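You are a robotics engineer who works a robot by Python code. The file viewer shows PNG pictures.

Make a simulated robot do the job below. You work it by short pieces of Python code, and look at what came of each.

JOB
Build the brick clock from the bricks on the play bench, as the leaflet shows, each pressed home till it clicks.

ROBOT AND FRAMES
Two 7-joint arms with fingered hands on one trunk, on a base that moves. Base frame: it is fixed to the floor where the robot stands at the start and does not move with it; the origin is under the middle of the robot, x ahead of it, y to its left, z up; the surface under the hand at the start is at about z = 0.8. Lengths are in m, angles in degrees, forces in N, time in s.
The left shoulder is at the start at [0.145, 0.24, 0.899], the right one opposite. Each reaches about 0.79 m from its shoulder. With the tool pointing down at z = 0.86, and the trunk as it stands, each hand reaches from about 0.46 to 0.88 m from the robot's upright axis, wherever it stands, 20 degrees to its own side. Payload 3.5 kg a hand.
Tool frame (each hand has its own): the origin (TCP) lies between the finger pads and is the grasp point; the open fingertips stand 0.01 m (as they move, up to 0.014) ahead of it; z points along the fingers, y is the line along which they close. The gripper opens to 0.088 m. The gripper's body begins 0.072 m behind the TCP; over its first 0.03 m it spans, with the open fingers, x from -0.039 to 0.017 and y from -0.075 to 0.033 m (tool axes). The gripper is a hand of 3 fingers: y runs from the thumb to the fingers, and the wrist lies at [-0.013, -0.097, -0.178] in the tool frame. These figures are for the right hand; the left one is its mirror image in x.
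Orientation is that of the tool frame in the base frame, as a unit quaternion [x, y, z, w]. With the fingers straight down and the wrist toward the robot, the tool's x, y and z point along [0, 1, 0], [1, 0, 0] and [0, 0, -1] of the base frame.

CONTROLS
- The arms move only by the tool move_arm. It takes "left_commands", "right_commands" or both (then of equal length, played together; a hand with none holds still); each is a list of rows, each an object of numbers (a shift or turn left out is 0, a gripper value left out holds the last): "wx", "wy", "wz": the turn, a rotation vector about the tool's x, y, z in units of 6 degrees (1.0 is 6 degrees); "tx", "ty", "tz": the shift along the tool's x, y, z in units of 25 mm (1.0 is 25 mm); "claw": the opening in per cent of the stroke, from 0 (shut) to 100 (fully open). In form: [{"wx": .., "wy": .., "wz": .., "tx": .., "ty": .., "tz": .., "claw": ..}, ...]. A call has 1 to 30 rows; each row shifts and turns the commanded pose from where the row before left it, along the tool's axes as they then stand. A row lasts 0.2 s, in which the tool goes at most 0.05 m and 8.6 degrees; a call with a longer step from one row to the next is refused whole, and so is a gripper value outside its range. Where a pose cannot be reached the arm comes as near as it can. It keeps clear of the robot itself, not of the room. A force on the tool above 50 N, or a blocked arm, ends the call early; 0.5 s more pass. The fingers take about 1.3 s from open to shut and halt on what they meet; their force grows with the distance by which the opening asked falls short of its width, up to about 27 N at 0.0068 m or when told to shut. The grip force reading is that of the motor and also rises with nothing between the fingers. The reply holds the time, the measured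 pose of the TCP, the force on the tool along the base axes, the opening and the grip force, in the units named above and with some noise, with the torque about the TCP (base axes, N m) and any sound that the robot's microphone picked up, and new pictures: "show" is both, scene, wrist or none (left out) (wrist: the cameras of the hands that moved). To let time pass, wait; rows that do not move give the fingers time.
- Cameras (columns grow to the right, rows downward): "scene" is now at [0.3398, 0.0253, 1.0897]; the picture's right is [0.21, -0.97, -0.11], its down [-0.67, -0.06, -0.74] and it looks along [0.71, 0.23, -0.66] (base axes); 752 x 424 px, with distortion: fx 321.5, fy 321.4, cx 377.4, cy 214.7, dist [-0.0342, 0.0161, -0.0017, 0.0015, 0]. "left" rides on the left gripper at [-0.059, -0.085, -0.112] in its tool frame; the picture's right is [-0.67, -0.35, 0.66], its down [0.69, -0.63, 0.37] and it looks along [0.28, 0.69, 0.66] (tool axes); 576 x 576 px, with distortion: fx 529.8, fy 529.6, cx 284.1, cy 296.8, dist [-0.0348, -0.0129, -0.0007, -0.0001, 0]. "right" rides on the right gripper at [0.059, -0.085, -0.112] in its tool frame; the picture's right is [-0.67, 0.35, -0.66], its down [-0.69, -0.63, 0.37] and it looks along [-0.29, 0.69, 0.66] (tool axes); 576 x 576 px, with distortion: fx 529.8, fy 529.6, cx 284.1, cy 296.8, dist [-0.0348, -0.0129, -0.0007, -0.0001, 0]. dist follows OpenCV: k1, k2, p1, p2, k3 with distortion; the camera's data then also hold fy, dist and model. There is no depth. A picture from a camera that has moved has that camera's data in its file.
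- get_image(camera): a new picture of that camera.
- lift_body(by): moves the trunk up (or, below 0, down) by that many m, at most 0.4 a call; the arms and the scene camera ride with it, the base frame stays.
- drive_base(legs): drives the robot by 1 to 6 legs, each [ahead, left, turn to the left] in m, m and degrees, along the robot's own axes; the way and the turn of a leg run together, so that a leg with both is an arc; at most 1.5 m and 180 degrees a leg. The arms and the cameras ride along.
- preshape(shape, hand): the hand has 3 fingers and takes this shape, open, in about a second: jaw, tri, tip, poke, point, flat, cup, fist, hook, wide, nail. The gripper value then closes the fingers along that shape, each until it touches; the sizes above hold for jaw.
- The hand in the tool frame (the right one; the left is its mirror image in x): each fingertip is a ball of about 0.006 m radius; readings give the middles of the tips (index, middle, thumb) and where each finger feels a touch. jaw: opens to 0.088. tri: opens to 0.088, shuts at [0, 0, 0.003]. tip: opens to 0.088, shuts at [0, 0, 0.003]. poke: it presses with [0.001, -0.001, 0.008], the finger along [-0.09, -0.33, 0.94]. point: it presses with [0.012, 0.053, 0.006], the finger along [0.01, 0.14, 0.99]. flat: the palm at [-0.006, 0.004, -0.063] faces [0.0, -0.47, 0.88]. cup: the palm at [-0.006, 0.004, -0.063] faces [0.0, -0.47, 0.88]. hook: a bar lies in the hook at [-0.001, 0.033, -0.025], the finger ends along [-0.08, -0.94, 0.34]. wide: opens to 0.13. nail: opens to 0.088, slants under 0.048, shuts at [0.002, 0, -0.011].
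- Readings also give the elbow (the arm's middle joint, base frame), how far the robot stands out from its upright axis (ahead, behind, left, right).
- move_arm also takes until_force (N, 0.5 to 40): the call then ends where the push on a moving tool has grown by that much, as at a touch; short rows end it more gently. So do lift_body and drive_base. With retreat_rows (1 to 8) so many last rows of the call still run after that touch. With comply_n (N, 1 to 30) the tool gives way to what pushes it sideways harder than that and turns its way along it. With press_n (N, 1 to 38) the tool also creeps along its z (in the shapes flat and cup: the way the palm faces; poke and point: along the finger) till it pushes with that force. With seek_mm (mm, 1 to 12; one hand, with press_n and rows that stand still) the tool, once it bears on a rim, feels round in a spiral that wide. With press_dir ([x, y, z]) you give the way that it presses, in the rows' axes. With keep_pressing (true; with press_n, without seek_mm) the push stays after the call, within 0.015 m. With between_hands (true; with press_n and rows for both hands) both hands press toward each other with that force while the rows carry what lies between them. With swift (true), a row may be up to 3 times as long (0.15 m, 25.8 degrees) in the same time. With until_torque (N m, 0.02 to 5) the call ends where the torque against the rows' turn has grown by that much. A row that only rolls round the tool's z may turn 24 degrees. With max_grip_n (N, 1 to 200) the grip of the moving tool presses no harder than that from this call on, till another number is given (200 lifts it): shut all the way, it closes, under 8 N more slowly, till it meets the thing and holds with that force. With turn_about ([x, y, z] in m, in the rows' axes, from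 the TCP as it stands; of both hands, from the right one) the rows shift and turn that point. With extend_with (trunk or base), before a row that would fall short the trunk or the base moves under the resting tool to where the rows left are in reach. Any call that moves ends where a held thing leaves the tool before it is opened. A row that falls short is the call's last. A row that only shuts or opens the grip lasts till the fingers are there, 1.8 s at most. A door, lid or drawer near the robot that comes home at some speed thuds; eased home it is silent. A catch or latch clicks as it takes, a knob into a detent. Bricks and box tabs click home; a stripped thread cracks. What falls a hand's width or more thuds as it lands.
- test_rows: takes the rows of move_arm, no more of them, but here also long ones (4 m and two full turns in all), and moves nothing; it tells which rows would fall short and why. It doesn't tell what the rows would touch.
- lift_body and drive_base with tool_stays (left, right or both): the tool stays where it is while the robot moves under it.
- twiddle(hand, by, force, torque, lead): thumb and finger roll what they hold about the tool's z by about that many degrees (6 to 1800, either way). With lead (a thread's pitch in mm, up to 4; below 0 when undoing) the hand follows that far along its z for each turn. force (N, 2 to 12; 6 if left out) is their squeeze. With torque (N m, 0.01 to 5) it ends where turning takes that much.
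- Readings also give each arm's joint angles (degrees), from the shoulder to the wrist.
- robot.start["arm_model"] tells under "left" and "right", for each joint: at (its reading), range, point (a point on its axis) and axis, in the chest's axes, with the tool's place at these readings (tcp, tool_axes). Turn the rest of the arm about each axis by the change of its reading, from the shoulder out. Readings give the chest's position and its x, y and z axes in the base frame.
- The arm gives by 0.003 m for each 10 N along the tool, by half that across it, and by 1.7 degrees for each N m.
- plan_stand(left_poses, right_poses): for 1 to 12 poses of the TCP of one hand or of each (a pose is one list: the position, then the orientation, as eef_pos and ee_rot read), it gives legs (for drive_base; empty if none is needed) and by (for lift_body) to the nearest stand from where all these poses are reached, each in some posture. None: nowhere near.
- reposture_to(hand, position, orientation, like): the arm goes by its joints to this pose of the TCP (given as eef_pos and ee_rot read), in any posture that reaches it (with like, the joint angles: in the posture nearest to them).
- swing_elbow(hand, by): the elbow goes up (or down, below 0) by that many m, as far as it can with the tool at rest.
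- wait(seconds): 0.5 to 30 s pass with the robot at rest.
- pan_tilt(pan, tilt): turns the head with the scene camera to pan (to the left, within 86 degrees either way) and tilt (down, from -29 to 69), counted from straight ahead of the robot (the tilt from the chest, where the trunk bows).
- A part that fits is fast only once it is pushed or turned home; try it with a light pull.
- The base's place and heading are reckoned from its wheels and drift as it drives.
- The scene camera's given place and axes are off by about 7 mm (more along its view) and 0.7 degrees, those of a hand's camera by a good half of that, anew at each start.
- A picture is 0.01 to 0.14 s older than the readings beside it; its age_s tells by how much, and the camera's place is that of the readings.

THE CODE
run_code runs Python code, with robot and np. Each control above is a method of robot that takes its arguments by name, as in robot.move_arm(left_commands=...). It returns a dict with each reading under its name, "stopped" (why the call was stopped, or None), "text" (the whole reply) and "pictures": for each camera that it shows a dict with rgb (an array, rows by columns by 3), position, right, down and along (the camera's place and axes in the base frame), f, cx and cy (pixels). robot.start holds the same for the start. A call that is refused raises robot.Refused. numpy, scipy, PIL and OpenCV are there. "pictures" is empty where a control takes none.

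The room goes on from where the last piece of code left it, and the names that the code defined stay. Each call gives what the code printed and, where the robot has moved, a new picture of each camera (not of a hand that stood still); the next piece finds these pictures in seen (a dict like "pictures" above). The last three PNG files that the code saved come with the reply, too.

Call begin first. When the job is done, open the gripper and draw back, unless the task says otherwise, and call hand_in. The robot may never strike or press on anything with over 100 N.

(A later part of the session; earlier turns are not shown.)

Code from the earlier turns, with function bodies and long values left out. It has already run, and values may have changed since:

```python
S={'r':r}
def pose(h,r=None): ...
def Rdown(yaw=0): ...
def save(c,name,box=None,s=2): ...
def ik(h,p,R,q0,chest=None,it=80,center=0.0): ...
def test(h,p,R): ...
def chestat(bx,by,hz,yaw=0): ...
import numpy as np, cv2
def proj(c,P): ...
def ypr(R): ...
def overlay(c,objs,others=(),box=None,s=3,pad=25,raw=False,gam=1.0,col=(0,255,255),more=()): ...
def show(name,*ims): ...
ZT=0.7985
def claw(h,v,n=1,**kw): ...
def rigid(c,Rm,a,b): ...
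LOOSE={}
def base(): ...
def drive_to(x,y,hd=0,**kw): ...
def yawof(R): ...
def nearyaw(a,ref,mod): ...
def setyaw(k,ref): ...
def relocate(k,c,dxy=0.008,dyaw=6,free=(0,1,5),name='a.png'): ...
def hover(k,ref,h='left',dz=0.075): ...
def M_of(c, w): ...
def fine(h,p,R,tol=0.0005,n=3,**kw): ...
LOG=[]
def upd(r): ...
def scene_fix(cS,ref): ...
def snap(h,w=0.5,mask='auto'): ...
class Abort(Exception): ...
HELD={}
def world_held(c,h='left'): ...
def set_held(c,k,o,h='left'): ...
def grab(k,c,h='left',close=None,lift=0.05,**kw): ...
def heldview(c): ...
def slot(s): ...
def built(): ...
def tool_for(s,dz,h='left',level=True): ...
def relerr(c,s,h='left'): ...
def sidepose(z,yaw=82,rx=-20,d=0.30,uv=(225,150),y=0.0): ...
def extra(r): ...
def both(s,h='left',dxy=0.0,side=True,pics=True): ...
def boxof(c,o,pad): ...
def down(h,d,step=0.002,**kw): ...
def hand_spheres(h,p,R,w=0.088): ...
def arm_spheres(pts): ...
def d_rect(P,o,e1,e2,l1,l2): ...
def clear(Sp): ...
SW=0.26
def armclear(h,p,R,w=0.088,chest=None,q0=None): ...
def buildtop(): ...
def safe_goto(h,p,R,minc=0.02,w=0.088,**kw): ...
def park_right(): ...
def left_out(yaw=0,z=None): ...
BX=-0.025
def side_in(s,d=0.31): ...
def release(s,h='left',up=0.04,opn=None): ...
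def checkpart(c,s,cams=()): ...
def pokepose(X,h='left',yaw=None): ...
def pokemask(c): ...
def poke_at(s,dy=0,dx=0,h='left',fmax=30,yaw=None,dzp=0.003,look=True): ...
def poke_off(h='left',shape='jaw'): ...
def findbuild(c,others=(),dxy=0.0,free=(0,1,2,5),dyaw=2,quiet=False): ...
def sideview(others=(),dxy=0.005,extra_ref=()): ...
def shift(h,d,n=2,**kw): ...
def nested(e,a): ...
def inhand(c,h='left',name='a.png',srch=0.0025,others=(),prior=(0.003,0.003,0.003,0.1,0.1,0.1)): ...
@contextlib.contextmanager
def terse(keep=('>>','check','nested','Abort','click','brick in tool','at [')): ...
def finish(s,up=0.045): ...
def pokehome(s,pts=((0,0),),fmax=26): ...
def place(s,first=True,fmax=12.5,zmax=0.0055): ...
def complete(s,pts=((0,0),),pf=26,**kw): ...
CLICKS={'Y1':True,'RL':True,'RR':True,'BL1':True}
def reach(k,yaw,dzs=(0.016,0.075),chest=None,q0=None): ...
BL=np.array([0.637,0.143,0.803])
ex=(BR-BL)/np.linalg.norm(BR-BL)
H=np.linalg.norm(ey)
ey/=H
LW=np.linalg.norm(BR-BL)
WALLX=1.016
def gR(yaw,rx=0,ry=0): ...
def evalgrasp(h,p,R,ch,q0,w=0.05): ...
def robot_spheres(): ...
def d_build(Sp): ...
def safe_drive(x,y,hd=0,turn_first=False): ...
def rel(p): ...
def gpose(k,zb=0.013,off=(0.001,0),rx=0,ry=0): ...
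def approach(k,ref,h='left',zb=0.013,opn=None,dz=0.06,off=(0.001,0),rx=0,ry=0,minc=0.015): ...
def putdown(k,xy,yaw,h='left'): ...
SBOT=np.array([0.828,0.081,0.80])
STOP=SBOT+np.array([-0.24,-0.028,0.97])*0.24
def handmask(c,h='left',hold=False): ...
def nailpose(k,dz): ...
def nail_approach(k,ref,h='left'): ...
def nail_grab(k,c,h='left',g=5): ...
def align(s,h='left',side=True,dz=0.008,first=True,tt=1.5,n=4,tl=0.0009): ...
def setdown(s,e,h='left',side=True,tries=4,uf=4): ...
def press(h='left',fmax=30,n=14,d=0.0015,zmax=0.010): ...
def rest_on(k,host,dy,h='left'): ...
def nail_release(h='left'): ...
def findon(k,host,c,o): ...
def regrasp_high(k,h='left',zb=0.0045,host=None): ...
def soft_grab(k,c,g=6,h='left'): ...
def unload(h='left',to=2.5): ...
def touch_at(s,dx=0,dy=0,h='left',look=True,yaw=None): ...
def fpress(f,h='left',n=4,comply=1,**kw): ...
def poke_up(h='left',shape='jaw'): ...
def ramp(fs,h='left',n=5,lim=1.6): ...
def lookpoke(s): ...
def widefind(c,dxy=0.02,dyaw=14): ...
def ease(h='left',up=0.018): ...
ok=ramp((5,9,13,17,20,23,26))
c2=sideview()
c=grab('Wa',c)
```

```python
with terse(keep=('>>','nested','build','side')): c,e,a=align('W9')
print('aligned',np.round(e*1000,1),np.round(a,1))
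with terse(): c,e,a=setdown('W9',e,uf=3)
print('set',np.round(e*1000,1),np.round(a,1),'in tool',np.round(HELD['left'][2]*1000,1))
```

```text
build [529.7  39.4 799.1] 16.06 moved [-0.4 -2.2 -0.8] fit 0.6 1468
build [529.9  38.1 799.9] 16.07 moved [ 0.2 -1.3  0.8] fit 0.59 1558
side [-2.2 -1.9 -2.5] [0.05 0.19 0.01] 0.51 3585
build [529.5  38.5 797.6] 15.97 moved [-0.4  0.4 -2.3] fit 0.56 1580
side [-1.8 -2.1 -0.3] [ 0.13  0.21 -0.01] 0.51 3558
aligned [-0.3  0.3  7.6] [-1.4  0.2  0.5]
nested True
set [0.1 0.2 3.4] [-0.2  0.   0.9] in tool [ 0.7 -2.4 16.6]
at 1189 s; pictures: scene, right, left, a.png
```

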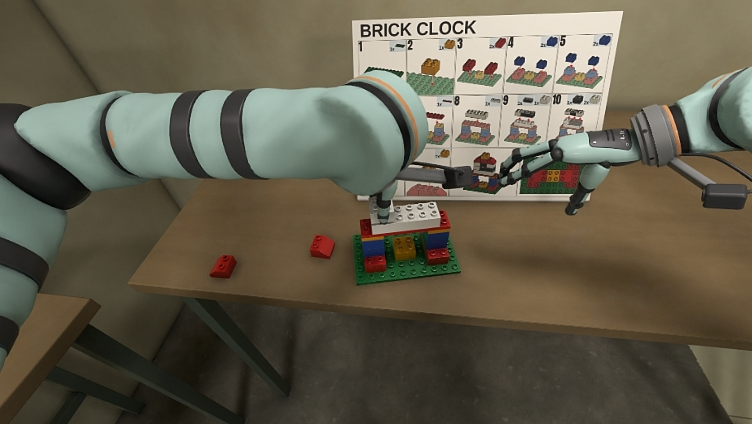

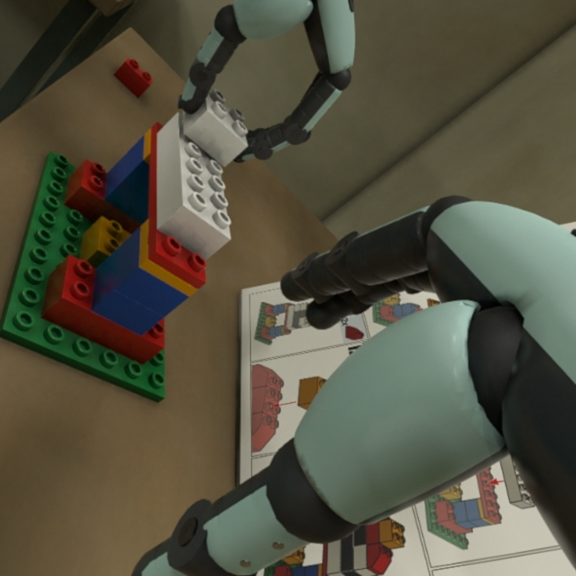

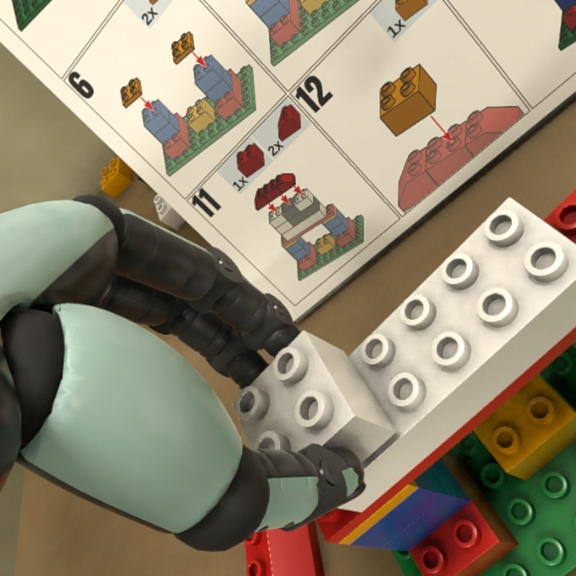

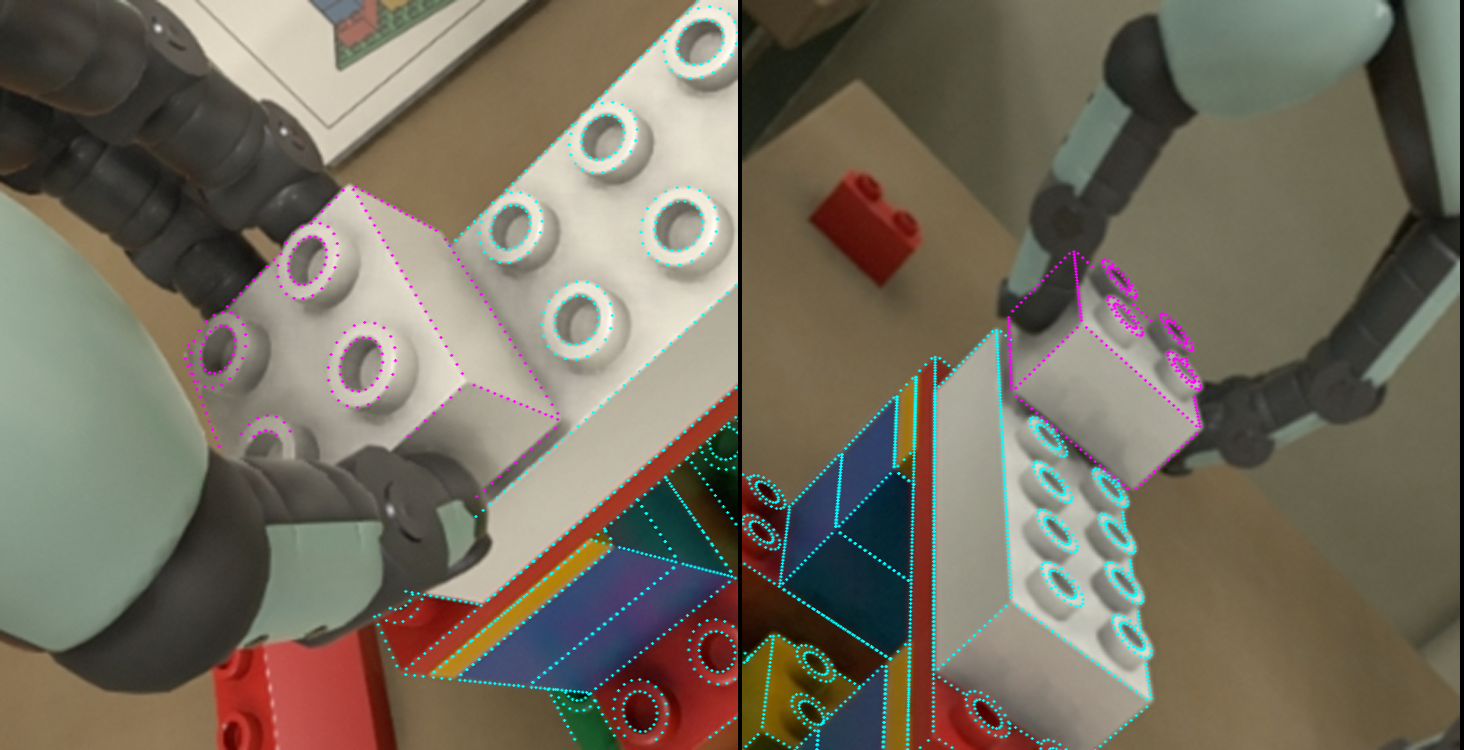

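```python
def gpress(fs=(5,8,10.5,12,13.5),h='left',zmax=0.0058):
    z0=pose(h)[0][2]
    for f in fs:
        r=fpress(f,h,n=4)
        if 'click' in r['text']: return True
        if 'pop' in r['text'] or r['stopped'] or z0-pose(h)[0][2]>zmax: return False
    return False
def unload(h='left',to=2.5):
    f=S['r'][h+'_wrist_force'][2]
    for g in (20,14,9,5,2):
        if g<f-1.5: fpress(g,h,n=4)
ok=gpress();print(ok)
dz=finish('W9');CLICKS['W9']=ok
```

```text
fpress 5 t 1189.6 F [0.2, 0.0, 4.5] [0.23, 0.49, 3.55] d [-0.2 -1.2 -0.7] rot [-0.1 -0.2 -0. ] tip [-0.0052, 0.018, 0.0034]
  fpress 8 t 1190.7 F [-0.1, -0.8, 7.2] [0.09, -0.32, 6.85] d [ 0.1  0.  -0.4] rot [ 0.   0.  -0.2] tip [-0.0046, 0.0167, 0.0031]
  fpress 10.5 t 1191.7 F [0.4, 0.0, 9.6] [0.44, -0.42, 9.11] d [-0.8  0.6 -0.1] rot [-0.1 -0.3 -0.2] tip [-0.0034, 0.0174, 0.0027]
  fpress 12 t 1192.7 F [0.2, 0.0, 11.6] [0.52, -0.23, 11.54] d [ 0.  -0.1 -0.4] rot [0. 0. 0.] tip [-0.0034, 0.0174, 0.0027]
  fpress 13.5 t 1193.7 F [1.1, 0.2, 9.9] [0.72, 0.03, 11.33] d [ 1.   0.  -2.4] rot [0. 0. 0.] tip [-0.0034, 0.0174, 0.0027]
False
build [529.1  39.2 798.3] 15.24 moved [-0.   0.   0.3] fit 0.59 1243
check W9 dz 0.47 mm tilt [ 0.7 -0.2] 0.6 620
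at 1199 s; pictures: scene, left, b.png
```

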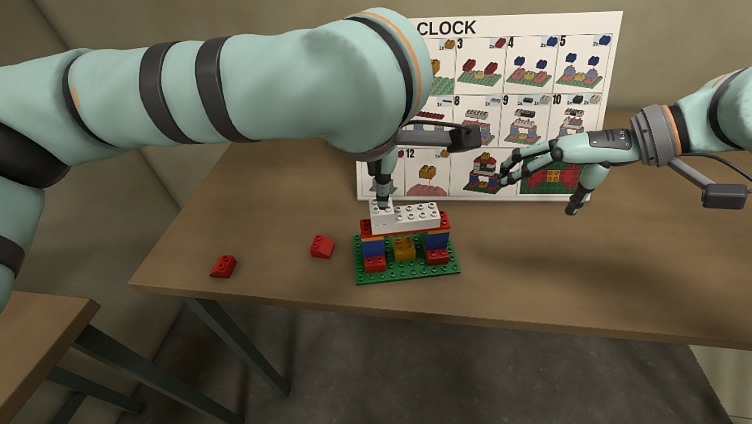

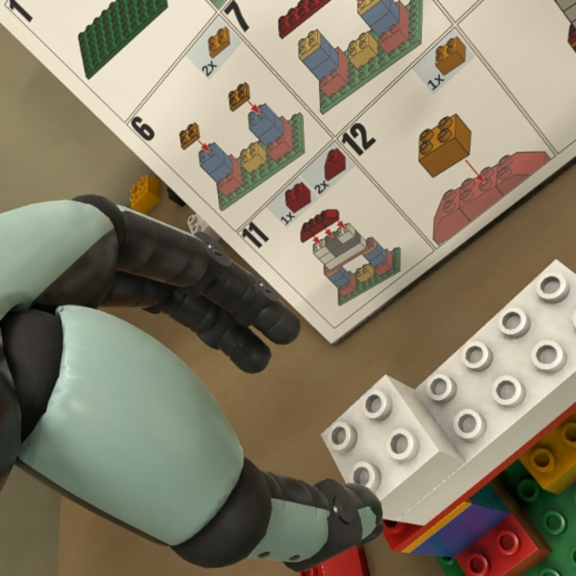

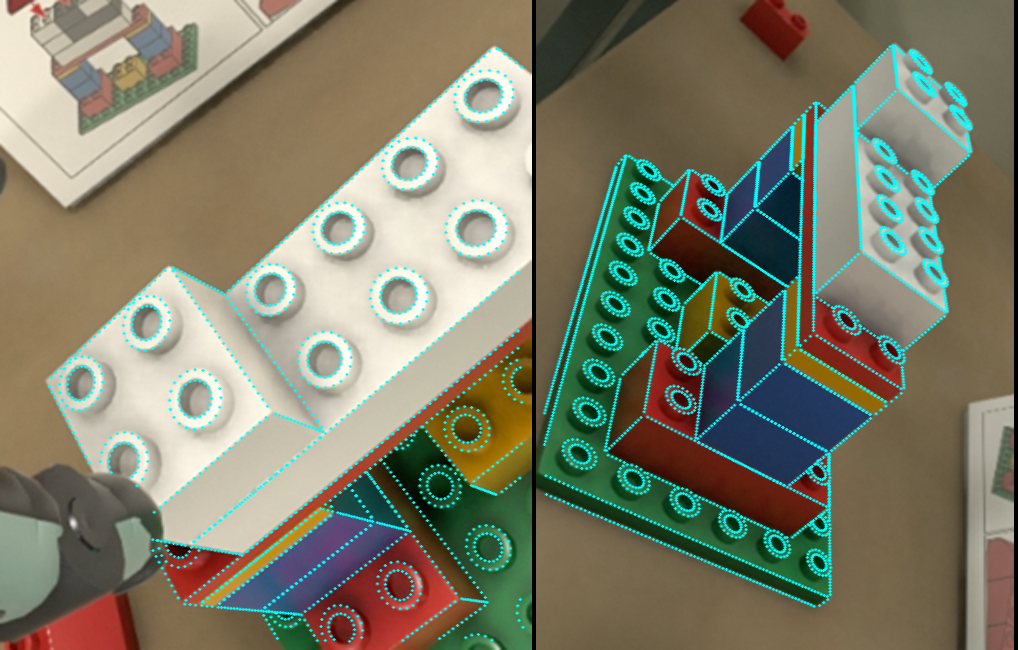

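```python
def heard(t0=0): return [(x.get('clock'),l) for x in LOG if (x.get('clock') or 0)>t0 for l in x['text'].split('\n') if 'heard' in l]
print(heard(1135))
def poke(s,dx=0,dy=0,fs=(5,8,11,13,15,17,19),shape=True):
    if S['r']['left_shape']!='poke': r=upd(robot.preshape(shape='poke',hand='left'));extra(r)
    with terse(keep=('>>','tip vs','build')): touch_at(s,dx,dy)
    ok=ramp(fs);print('CLICK',ok)
    if ok: CLICKS[s]=True
    with terse(keep=('>>','lift')): ease()
    return ok
def after(s):
    poke_up();claw('left',57,max_grip_n=200)
    c=snap('left')
    if findbuild(c,dxy=0.005)['fit']<0.35: widefind(c)
    c2=sideview();dz=checkpart(c,s,[c2])
    show('b.png',overlay(c,built(),s=-650,gam=0.8),overlay(c2,built(),s=-700,gam=0.8));return dz
ok=poke('W9',-0.001,0)
if ok: after('W9')
```

```text
[]
build [528.5  40.3 798.7] 15.21 moved [-0.6  1.1  0.4] fit 0.59 1074
  tip vs top [1.2 0.2 1.2]
  fpress 5 t 1207.8 F [0.4, -0.7, 5.9] [-0.51, -0.66, 4.46] d [ 0.  -0.1 -0.2] rot [ 0.  -0.2  0. ] tip [-0.0016, 0.001, 0.0026]
  fpress 8 t 1209.3 F [1.2, -0.4, 9.2] [-0.11, -0.49, 7.66] d [-0.3 -0.2 -0.3] rot [-0.3 -0.2 -0.1] tip [-0.0016, 0.001, 0.0026]
  >> heard: click
  fpress 11 t 1210.8 F [3.4, -0.6, 9.7] [1.32, 0.84, 10.37] d [1.4 1.  0.1] rot [0.1 0.  0.1] tip [-0.0039, -0.004, 0.0008]
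CLICK True
  lift [-0.48, -0.18, -0.15] None
build [530.3  41.5 797.7] 12.59 moved [ 1.8  1.1 -1.1] fit 0.62 1582
side [-2.8 -2.4 -0.4] [0.05 0.18 0.03] 0.52 3736
check W9 dz 0.02 mm tilt [ 0.1 -0.2] 0.63 650
at 1221 s; pictures: scene, left, b.png
```

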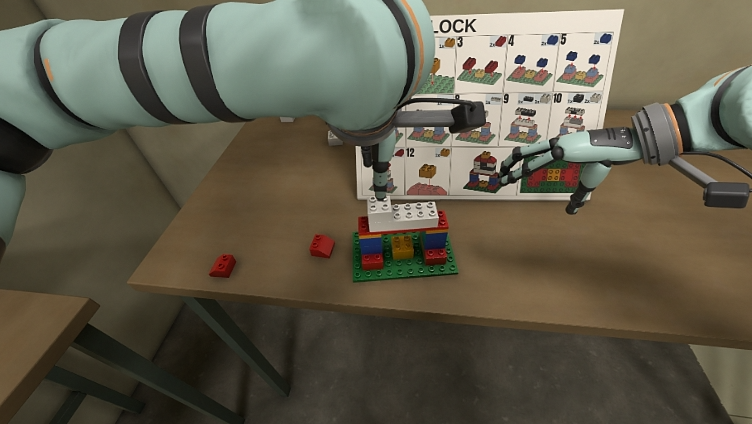

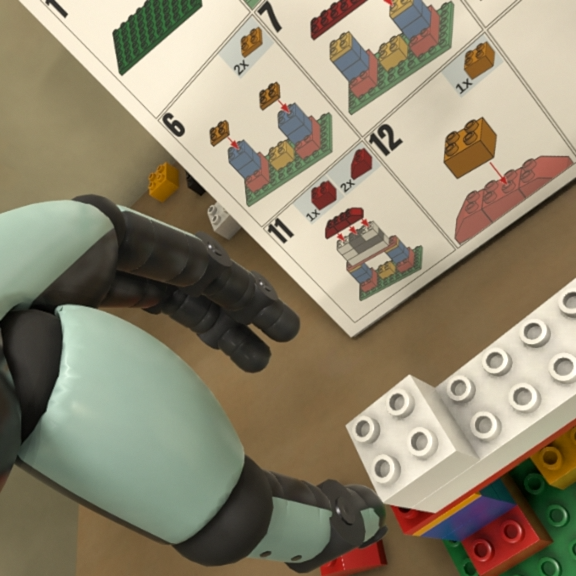

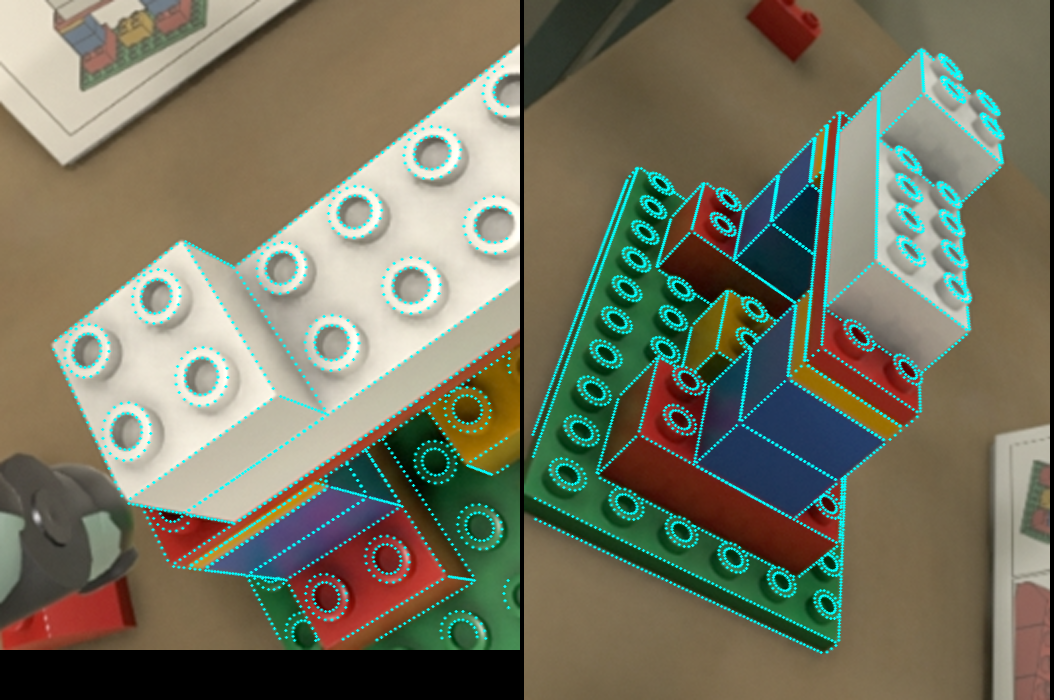

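```python
left_out(0);park_right()
print(LOOSE['K4'][0],LOOSE['K4'][1],ypr(LOOSE['K4'][2]));print(S['r']['text'])
```

```text
{'nx': 2, 'ny': 4, 'h': 0.0192, 'slope': 0} [ 0.9437 -0.021   0.7985] [27.59888015  0.          0.        ]
clock: 1226.2
left_eef_pos: [0.5128, 0.2993, 0.981]
left_ee_rot: [0.71, 0.704, 0.003, -0.003]
left_wrist_force: [0.7, -0.9, 0.7]
left_ft_torque: [0.01, 0.0, 0.06]
left_opening: 0.0511
left_finger_force: 0.1
left_shape: jaw
left_fingertips: [[-0.0046, 0.0306, 0.0048], [0.0096, 0.0306, 0.0043], [-0.0002, -0.032, 0.0032]]
left_joint angles: [85.3, 94.2, -44.6, 118.0, 108.6, -92.4, 77.0]
left_elbow: [0.2145, 0.5058, 1.0918]
right_eef_pos: [0.3917, -0.3829, 0.999]
right_ee_rot: [0.465, 0.885, 0.001, 0.002]
right_wrist_force: [-0.5, 0.1, 0.5]
right_ft_torque: [-0.01, 0.02, -0.02]
right_opening: 0.0878
right_finger_force: 0.1
right_shape: jaw
right_fingertips: [[0.0042, 0.0485, 0.0019], [-0.0089, 0.05, 0.0025], [-0.0002, -0.0503, 0.0011]]
right_joint angles: [76.4, 133.0, -52.1, 120.3, 154.2, -62.8, -9.1]
right_elbow: [0.0316, -0.4923, 1.1716]
right joints allow a turn about the tool's z of: [130.0, -20.0]
trunk travel left (down, up): [-0.114, 0.34]
robot x, y, heading: [-0.0282, 0.0002, -0.2]
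stands out: [0.596, 0.253, 0.575, 0.563]
chest position: [0.0364, -0.0, 1.0267]
chest axes: [[0.9535, -0.0053, -0.3013], [0.0056, 1.0, 0.0002], [0.3013, -0.0018, 0.9535]]
head pan, tilt: [10.1, 30.0]
at 1226 s; pictures: scene, right, left
```

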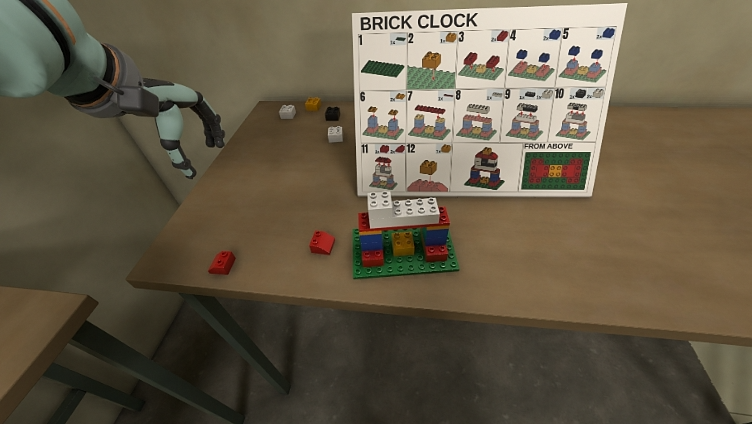

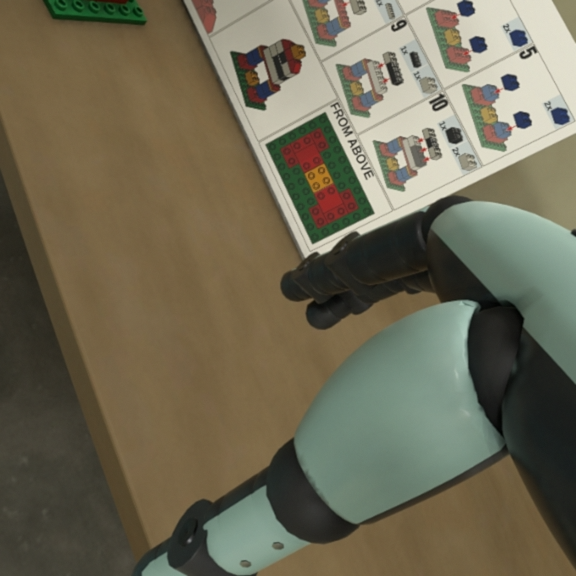

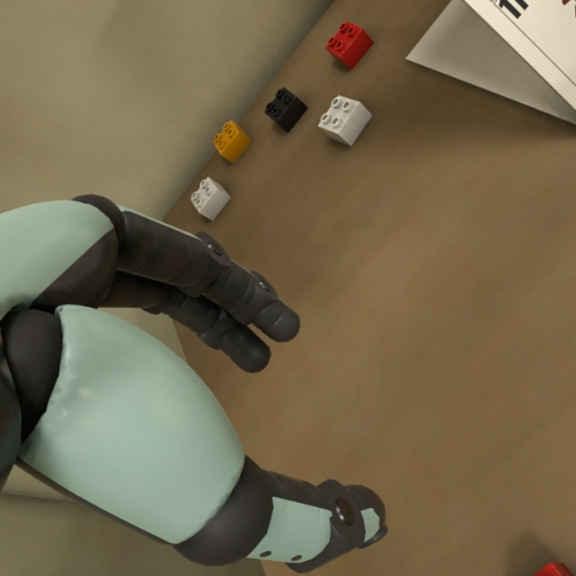

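```python
import time,itertools
t0=time.time();tK=LOOSE['K4'][1];res=[]
q0s=[[85,70,-40,70,110,-90,40],[70,60,-20,30,100,-60,20]]
for (bx,by),hd,hz in itertools.product([(0.165,0.12),(0.162,0.18),(0.16,0.23)],(-35,-48,-60),(0.93,0.965,1.02)):
    ch=chestat(bx,by,hz,hd)
    for rx,ry in itertools.product((0,-10),(-12,-5,2)):
        R=gR(-62.4,rx,ry);w=[];ok=True;q=q0s[0]
        for P in (tK+[0,0,0.015],tK+[0,0,0.055],tK+[-0.01,0.08,0.06]):
            o=evalgrasp('left',P,R,ch,q,w=0.08)
            if o is None: ok=False;break
            q=o[0];w.append(o)
        if ok:
            cl=min(min(o[2]['leaf'],o[2]['wall'],o[2]['prop'],o[2]['armtab']) for o in w)
            res.append((round(cl,3),bx,by,hd,hz,rx,ry,[round(o[1]) for o in w],np.round(w[0][0]).tolist(),{k:round(v,3) for k,v in w[1][2].items()}))
    if time.time()-t0>50: print('cut');break
res.sort(key=lambda x:-x[0])
for r_ in res[:14]: print(r_)
print(len(res),time.time()-t0)
```

```text
(np.float64(0.024), 0.162, 0.18, -48, 0.93, 0, -5, [50, 50, 42], [68.0, 81.0, -18.0, 74.0, 114.0, -87.0, 19.0], {'leaf': np.float64(0.029), 'wall': np.float64(0.026), 'prop': np.float64(0.034), 'table': np.float64(0.044), 'armtab': np.float64(0.05)})
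(np.float64(0.024), 0.16, 0.23, -48, 0.93, 0, -5, [56, 55, 46], [78.0, 74.0, -24.0, 68.0, 108.0, -88.0, 21.0], {'leaf': np.float64(0.031), 'wall': np.float64(0.026), 'prop': np.float64(0.034), 'table': np.float64(0.044), 'armtab': np.float64(0.051)})
(np.float64(0.024), 0.16, 0.23, -60, 0.93, 0, -5, [44, 48, 43], [40.0, 93.0, -0.0, 73.0, 120.0, -78.0, 14.0], {'leaf': np.float64(0.026), 'wall': np.float64(0.026), 'prop': np.float64(0.034), 'table': np.float64(0.044), 'armtab': np.float64(0.05)})
(np.float64(0.023), 0.162, 0.18, -35, 0.965, -10, -12, [59, 58, 56], [78.0, 54.0, -20.0, 61.0, 102.0, -79.0, 9.0], {'leaf': np.float64(0.033), 'wall': np.float64(0.023), 'prop': np.float64(0.035), 'table': np.float64(0.036), 'armtab': np.float64(0.039)})
(np.float64(0.023), 0.162, 0.18, -48, 1.02, -10, -12, [58, 62, 56], [53.0, 64.0, -10.0, 64.0, 106.0, -71.0, 2.0], {'leaf': np.float64(0.024), 'wall': np.float64(0.023), 'prop': np.float64(0.035), 'table': np.float64(0.036), 'armtab': np.float64(0.064)})
(np.float64(0.023), 0.162, 0.18, -60, 1.02, -10, -12, [50, 56, 52], [22.0, 75.0, 11.0, 71.0, 114.0, -67.0, -1.0], {'leaf': np.float64(0.023), 'wall': np.float64(0.023), 'prop': np.float64(0.035), 'table': np.float64(0.036), 'armtab': np.float64(0.061)})
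(np.float64(0.023), 0.16, 0.23, -35, 0.965, -10, -12, [49, 48, 62], [86.0, 46.0, -22.0, 51.0, 97.0, -77.0, 7.0], {'leaf': np.float64(0.028), 'wall': np.float64(0.023), 'prop': np.float64(0.035), 'table': np.float64(0.036), 'armtab': np.float64(0.052)})
(np.float64(0.023), 0.16, 0.23, -48, 0.965, -10, -12, [58, 60, 54], [64.0, 68.0, -14.0, 68.0, 106.0, -74.0, 12.0], {'leaf': np.float64(0.044), 'wall': np.float64(0.023), 'prop': np.float64(0.035), 'table': np.float64(0.036), 'armtab': np.float64(0.037)})
(np.float64(0.023), 0.16, 0.23, -48, 1.02, -10, -12, [55, 56, 61], [62.0, 59.0, -15.0, 57.0, 101.0, -70.0, 2.0], {'leaf': np.float64(0.024), 'wall': np.float64(0.023), 'prop': np.float64(0.035), 'table': np.float64(0.036), 'armtab': np.float64(0.072)})
(np.float64(0.023), 0.16, 0.23, -60, 1.02, -10, -12, [54, 60, 56], [35.0, 74.0, 1.0, 66.0, 110.0, -66.0, 2.0], {'leaf': np.float64(0.028), 'wall': np.float64(0.023), 'prop': np.float64(0.035), 'table': np.float64(0.036), 'armtab': np.float64(0.067)})
(np.float64(0.021), 0.165, 0.12, -35, 0.93, 0, -5, [54, 52, 43], [83.0, 67.0, -26.0, 71.0, 110.0, -92.0, 18.0], {'leaf': np.float64(0.021), 'wall': np.float64(0.026), 'prop': np.float64(0.034), 'table': np.float64(0.044), 'armtab': np.float64(0.047)})
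(np.float64(0.021), 0.162, 0.18, -48, 0.965, -10, -12, [53, 55, 49], [54.0, 74.0, -7.0, 73.0, 111.0, -74.0, 10.0], {'leaf': np.float64(0.042), 'wall': np.float64(0.023), 'prop': np.float64(0.035), 'table': np.float64(0.032), 'armtab': np.float64(0.032)})
(np.float64(0.02), 0.165, 0.12, -35, 0.965, -10, -12, [56, 57, 50], [70.0, 61.0, -16.0, 68.0, 108.0, -80.0, 9.0], {'leaf': np.float64(0.032), 'wall': np.float64(0.023), 'prop': np.float64(0.035), 'table': np.float64(0.03), 'armtab': np.float64(0.03)})
(np.float64(0.02), 0.165, 0.12, -48, 0.93, 0, -5, [44, 44, 38], [51.0, 88.0, -5.0, 79.0, 120.0, -84.0, 14.0], {'leaf': np.float64(0.02), 'wall': np.float64(0.026), 'prop': np.float64(0.034), 'table': np.float64(0.044), 'armtab': np.float64(0.048)})
158 8.059137344360352
at 1226 s; pictures: none, as the robot has not moved
```

```python
from PIL import Image
ims=[]
for pan in (75,-80):
    r=upd(robot.pan_tilt(pan=pan,tilt=30));ims.append(r['pictures']['scene']['rgb'])
Image.fromarray(np.vstack(ims)).save('a.png')
r=upd(robot.pan_tilt(pan=10,tilt=30))
```

```text
at 1233 s; pictures: scene, a.png
```

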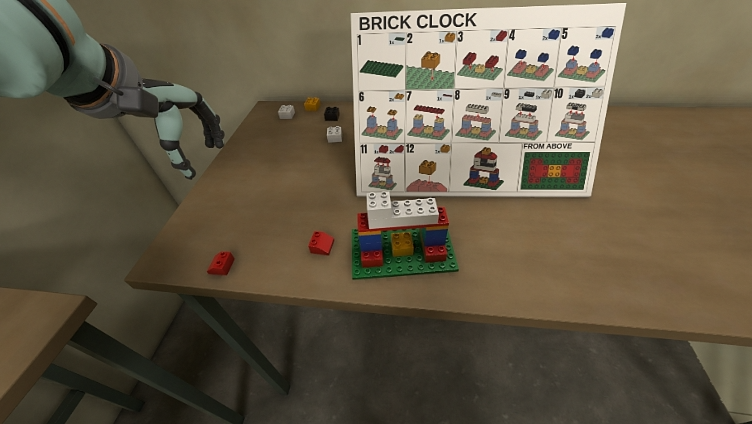

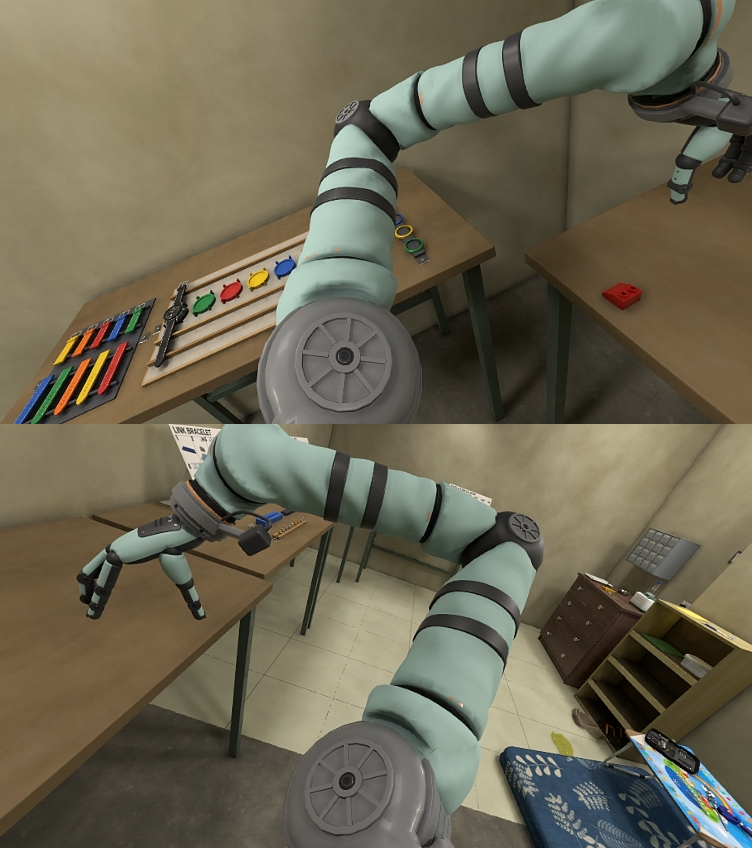

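```python
ims=[];CS=[]
for pan in (55,0):
    r=upd(robot.pan_tilt(pan=pan,tilt=62));cs=snap('scene');CS.append(cs);im=cs['rgb'].copy()
    im=(255*(im/255.)**0.7).astype(np.uint8)
    for x in np.arange(-0.2,0.8,0.1):
        for y in np.arange(-0.4,0.9,0.1):
            P=np.array([[x,y,0.]])
            if ((P[0]-cs['position'])@np.array(cs['along']))>0.2:
                u=proj(cs,P)[0]
                if 0<u[0]<752 and 0<u[1]<424:
                    cv2.circle(im,(int(u[0]),int(u[1])),1,(255,0,255),-1)
                    if round(x*10)%2==0 and round(y*10)%2==0: cv2.putText(im,'%.1f,%.1f'%(x,y),(int(u[0])+2,int(u[1])),0,0.3,(255,255,0),1)
    ims.append(cv2.resize(im,None,fx=1.7,fy=1.7))
Image.fromarray(np.vstack(ims)).save('a.png')
r=upd(robot.pan_tilt(pan=10,tilt=30))
```

```text
at 1238 s; pictures: scene, a.png
```

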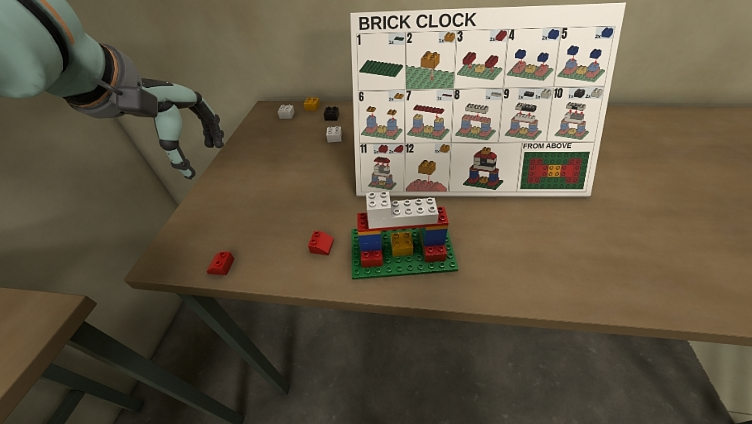

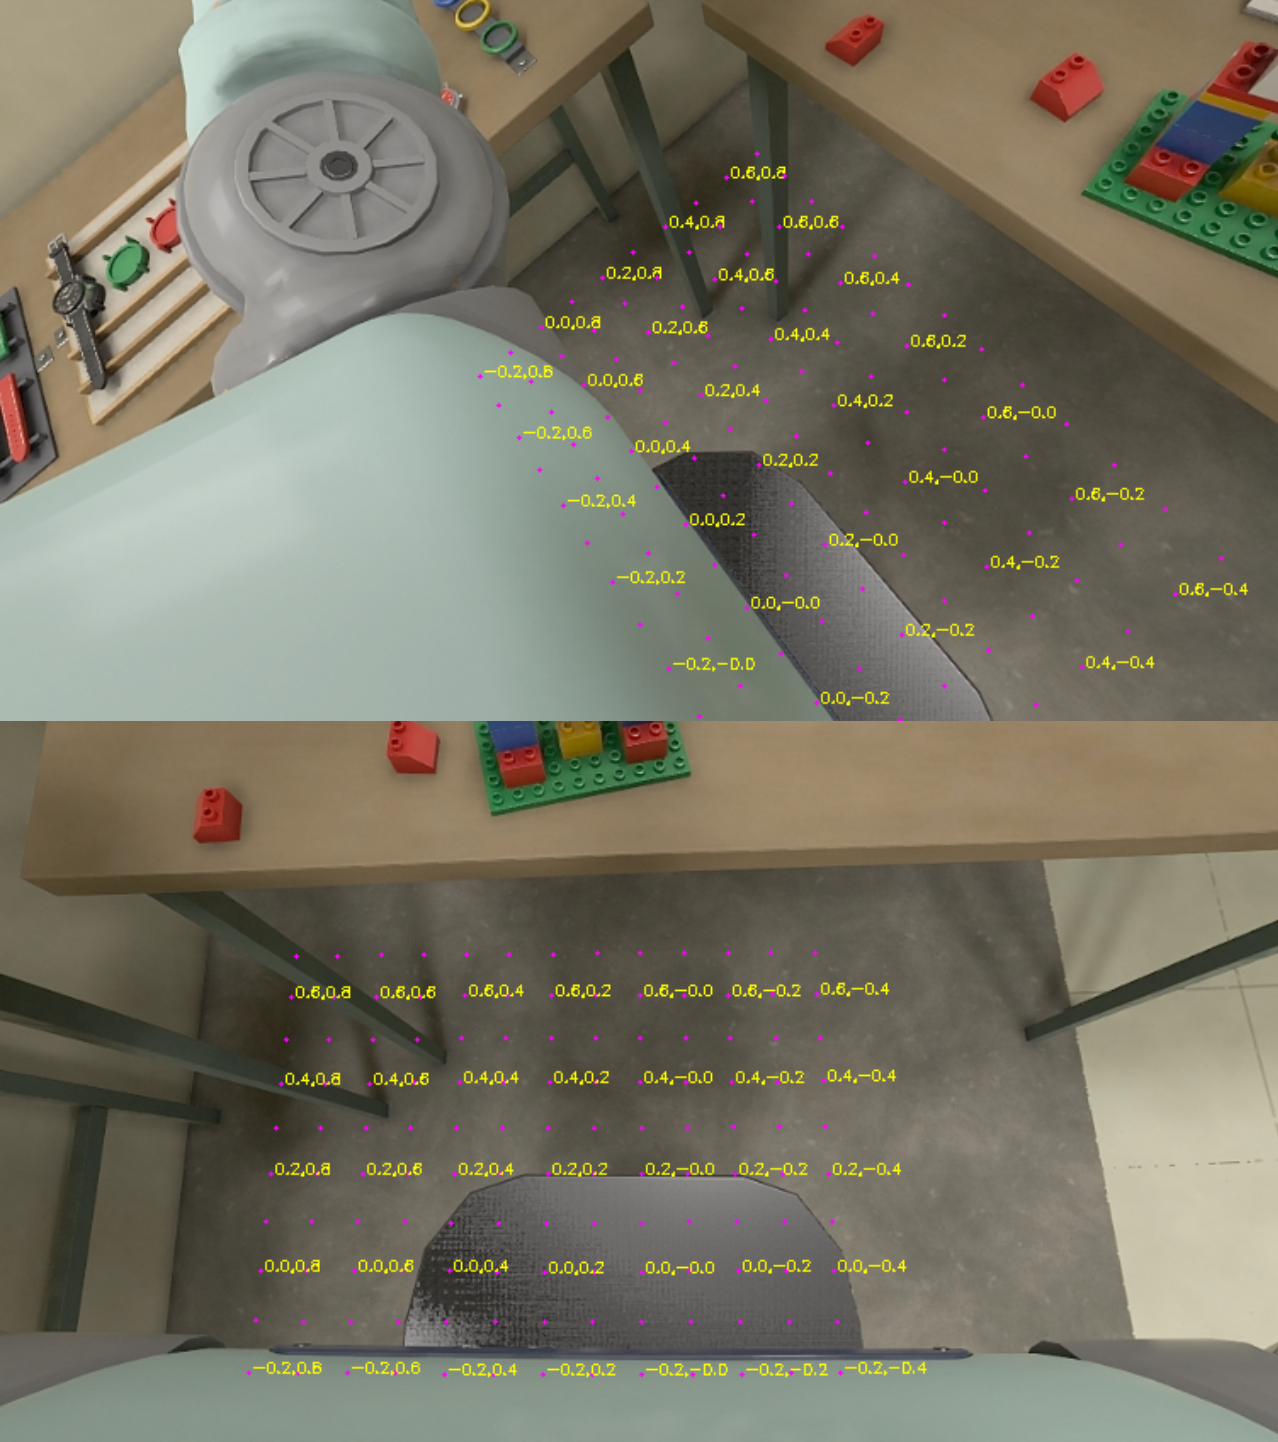

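```python
for p,yw in (((0.30,0.50,0.99),0),((0.30,0.50,0.99),15),((0.34,0.50,0.99),0),((0.27,0.52,0.99),20)):
    print(p,yw,test('left',rel(p),Rdown(yw))[:300]);q,e,m,pts=ik('left',rel(p),Rdown(yw),S['r']['left_joint angles'],center=0.3);print(np.round(q),round(e,4),round(m),np.round(pts[3],2))
```

```text
(0.3, 0.5, 0.99) 0 every row is in reach
left fingertips at the last pose, as now bent (base frame): [[0.305, 0.492, 0.984], [0.305, 0.506, 0.984], [0.242, 0.497, 0.985]]
[125. 147. -85. 126. 135. -92.  26.] 0.0574 0 [-0.04  0.5   1.06]
(0.3, 0.5, 0.99) 15 every row is in reach
left fingertips at the last pose, as now bent (base frame): [[0.305, 0.5, 0.984], [0.302, 0.514, 0.984], [0.243, 0.488, 0.985]]
[126. 147. -84. 131. 126. -94.  46.] 0.0599 0 [-0.04  0.5   1.06]
(0.34, 0.5, 0.99) 0 every row is in reach
left fingertips at the last pose, as now bent (base frame): [[0.345, 0.492, 0.984], [0.345, 0.506, 0.984], [0.282, 0.497, 0.985]]
[119. 147. -85. 122. 131. -83.  25.] 0.0113 0 [-0.05  0.49  1.08]
(0.27, 0.52, 0.99) 20 every row is in reach
left fingertips at the last pose, as now bent (base frame): [[0.275, 0.523, 0.983], [0.27, 0.536, 0.983], [0.214, 0.506, 0.984]]
[ 132.  147.  -84.  132.  127. -103.   49.] 0.0925 0 [-0.04  0.5   1.05]
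at 1238 s; pictures: scene
```

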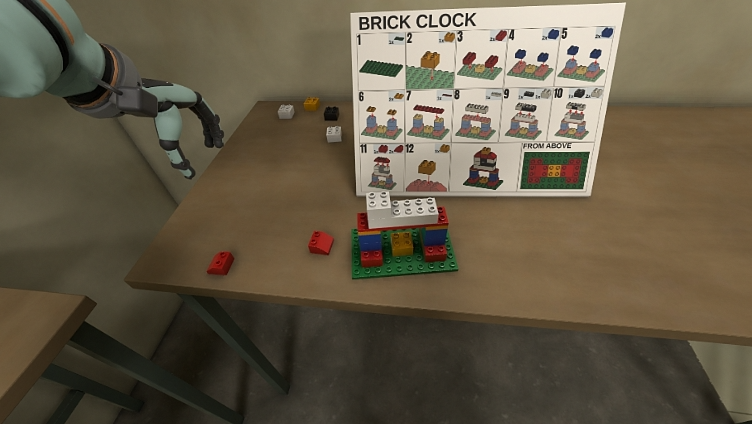

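```python
safe_goto('left',rel([0.44,0.42,0.97]),Rdown(-25),quiet=True)
safe_drive(0.16,0.09,-22)
print(pose('left')[0],S['r']['left_joint angles'],S['r']['left_elbow'],S['r']['chest position'])
for P,yw in (((0.82,0.28,0.92),-55),((0.86,0.26,0.90),-60),((0.88,0.24,0.89),-62)):
    for st in ((0.16,0.09,-22),(0.162,0.18,-48)):
        o=evalgrasp('left',np.array(P),Rdown(yw),chestat(st[0],st[1],1.025,st[2]),S['r']['left_joint angles'])
        print(P,yw,st,None if o is None else (np.round(o[0]),round(o[1]),{k:round(v,3) for k,v in o[2].items()}))
```

```text
drive clearance {'leaf': 0.104, 'wall': 0.233, 'prop': 0.185, 'table': 0.158, 'build': 0.164}
base [0.1605, 0.0889, -21.7] None
[0.7245 0.313  0.9698] [80.1, 130.8, -61.9, 118.0, 143.1, -57.1, -2.8] [0.4084, 0.5286, 1.1591] [0.218, 0.0651, 1.0252]
(0.82, 0.28, 0.92) -55 (0.16, 0.09, -22) (array([ 75., 106., -57.,  96., 138., -62., -10.]), 26, {'leaf': np.float64(0.099), 'wall': np.float64(0.149), 'prop': np.float64(0.16), 'table': np.float64(0.111), 'armtab': np.float64(0.158)})
(0.82, 0.28, 0.92) -55 (0.162, 0.18, -48) (array([108., 143., -97., 110., 134., -62.,  -7.]), 4, {'leaf': np.float64(0.099), 'wall': np.float64(0.149), 'prop': np.float64(0.16), 'table': np.float64(0.111), 'armtab': np.float64(0.169)})
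(0.86, 0.26, 0.9) -60 (0.16, 0.09, -22) (array([ 65.,  92., -40.,  84., 134., -74., -10.]), 30, {'leaf': np.float64(0.112), 'wall': np.float64(0.111), 'prop': np.float64(0.151), 'table': np.float64(0.091), 'armtab': np.float64(0.156)})
(0.86, 0.26, 0.9) -60 (0.162, 0.18, -48) (array([ 110.,  133., -103.,  100.,  138.,  -59.,  -17.]), 14, {'leaf': np.float64(0.112), 'wall': np.float64(0.111), 'prop': np.float64(0.151), 'table': np.float64(0.091), 'armtab': np.float64(0.169)})
(0.88, 0.24, 0.89) -62 (0.16, 0.09, -22) (array([ 66.,  83., -35.,  78., 129., -80., -10.]), 35, {'leaf': np.float64(0.104), 'wall': np.float64(0.091), 'prop': np.float64(0.141), 'table': np.float64(0.081), 'armtab': np.float64(0.156)})
(0.88, 0.24, 0.89) -62 (0.162, 0.18, -48) (array([ 108.,  127., -104.,   95.,  141.,  -56.,  -21.]), 20, {'leaf': np.float64(0.104), 'wall': np.float64(0.091), 'prop': np.float64(0.141), 'table': np.float64(0.081), 'armtab': np.float64(0.169)})
at 1243 s; pictures: scene, right, left
```

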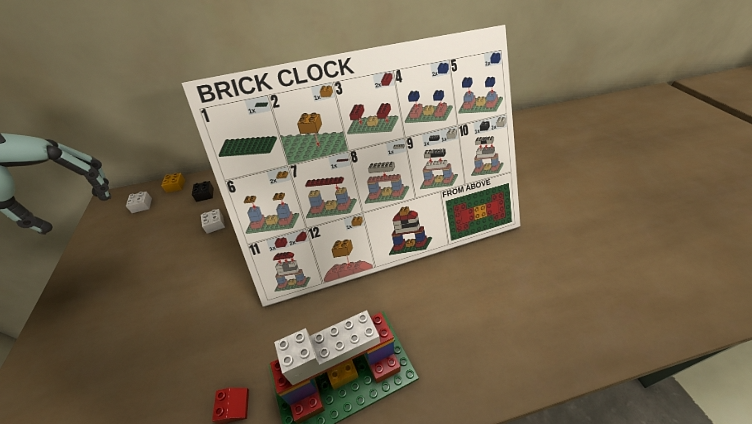

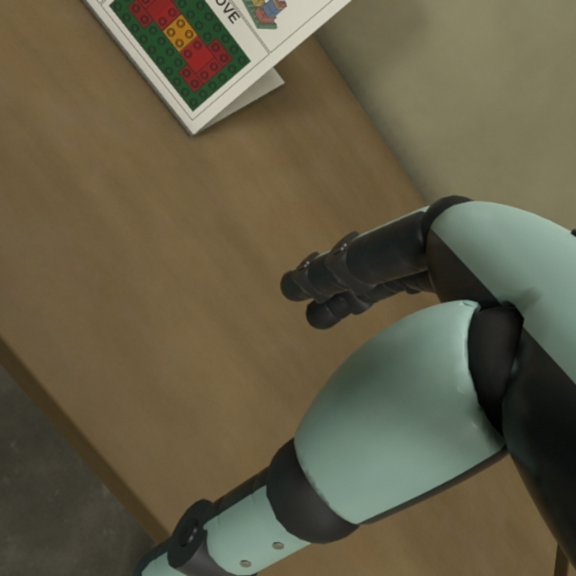

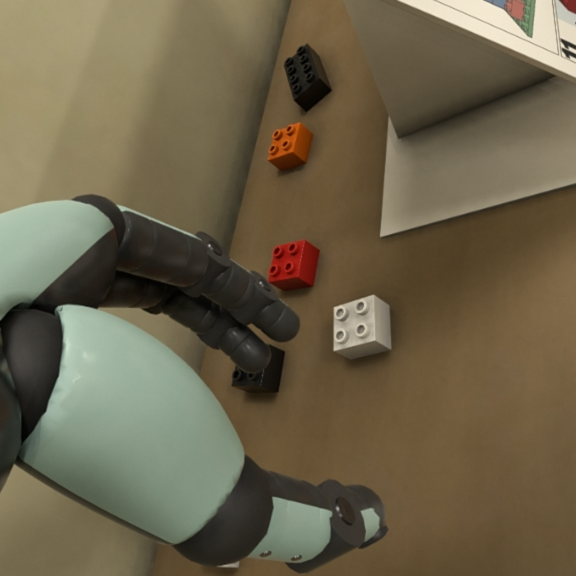

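```python
r=safe_goto('left',[0.875,0.235,0.895],Rdown(-62),claw=95)
print(r['left_joint angles'],r['left_elbow'])
c=snap('left')
for k in ('R2','Or','K4'): relocate(k,c,dxy=0.012,dyaw=6,name=None)
im=(255*(c['rgb']/255.)**0.7).astype(np.uint8)
def line3(im,c,A,B,col,n=30):
    P=np.linspace(A,B,n);P=P[(P-c['position'])@np.array(c['along'])>0.02]
    for u in proj(c,P):
        if 0<=u[0]<im.shape[1] and 0<=u[1]<im.shape[0]: cv2.circle(im,(int(round(u[0])),int(round(u[1]))),1,col,-1)
def envlines(im,c):
    line3(im,c,[WALLX+0.025*0.3,-0.3,ZT],[WALLX-0.025*0.4,0.4,ZT],(0,255,255),70)
    line3(im,c,SBOT,STOP,(255,0,255));line3(im,c,SBOT,SBOT+ex*SW,(255,0,255));line3(im,c,BL,BL+ey*H,(255,255,0));line3(im,c,BL+ey*H,BL+ey*H+ex*LW,(255,255,0))
envlines(im,c);Image.fromarray(cv2.resize(im,None,fx=1.5,fy=1.5)).save('b.png')
show('a.png',overlay(c,[LOOSE['K4'],LOOSE['Or']],s=-700,gam=0.55,raw=True))
print(SBOT,STOP,SW,BL,ex,ey,H,LW)
```

```text
left t 1245.1 p [0.8745 0.2363 0.8932] yaw -61.8 z [-0.001  0.004 -1.   ] F [0.9, 0.5, -0.9] open 0.0842 gf 0.1 stop None
[79.4, 89.9, -57.8, 81.2, 135.7, -69.6, -14.0] [0.5844, 0.462, 1.0642]
R2 at [0.9029 0.1782 0.7985] yaw 2.3 moved [-0.3 -4.   0. ] sc 0.70 0.68 344
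Or at [0.9423 0.0545 0.7985] yaw -0.3 moved [-0.2 -5.   0. ] sc 0.69 0.59 324
K4 at [ 0.9406 -0.0201  0.7985] yaw 27.6 moved [-3.1  0.9  0. ] sc 0.58 0.43 513
[0.828 0.081 0.8  ] [0.7704  0.07428 1.0328 ] 0.26 [0.637 0.143 0.803] [ 0.11615354 -0.99323127  0.        ] [0.50159869 0.05865951 0.86310939] 0.29891923733580905 0.4218554254718079
at 1246 s; pictures: scene, left, b.png, a.png
```

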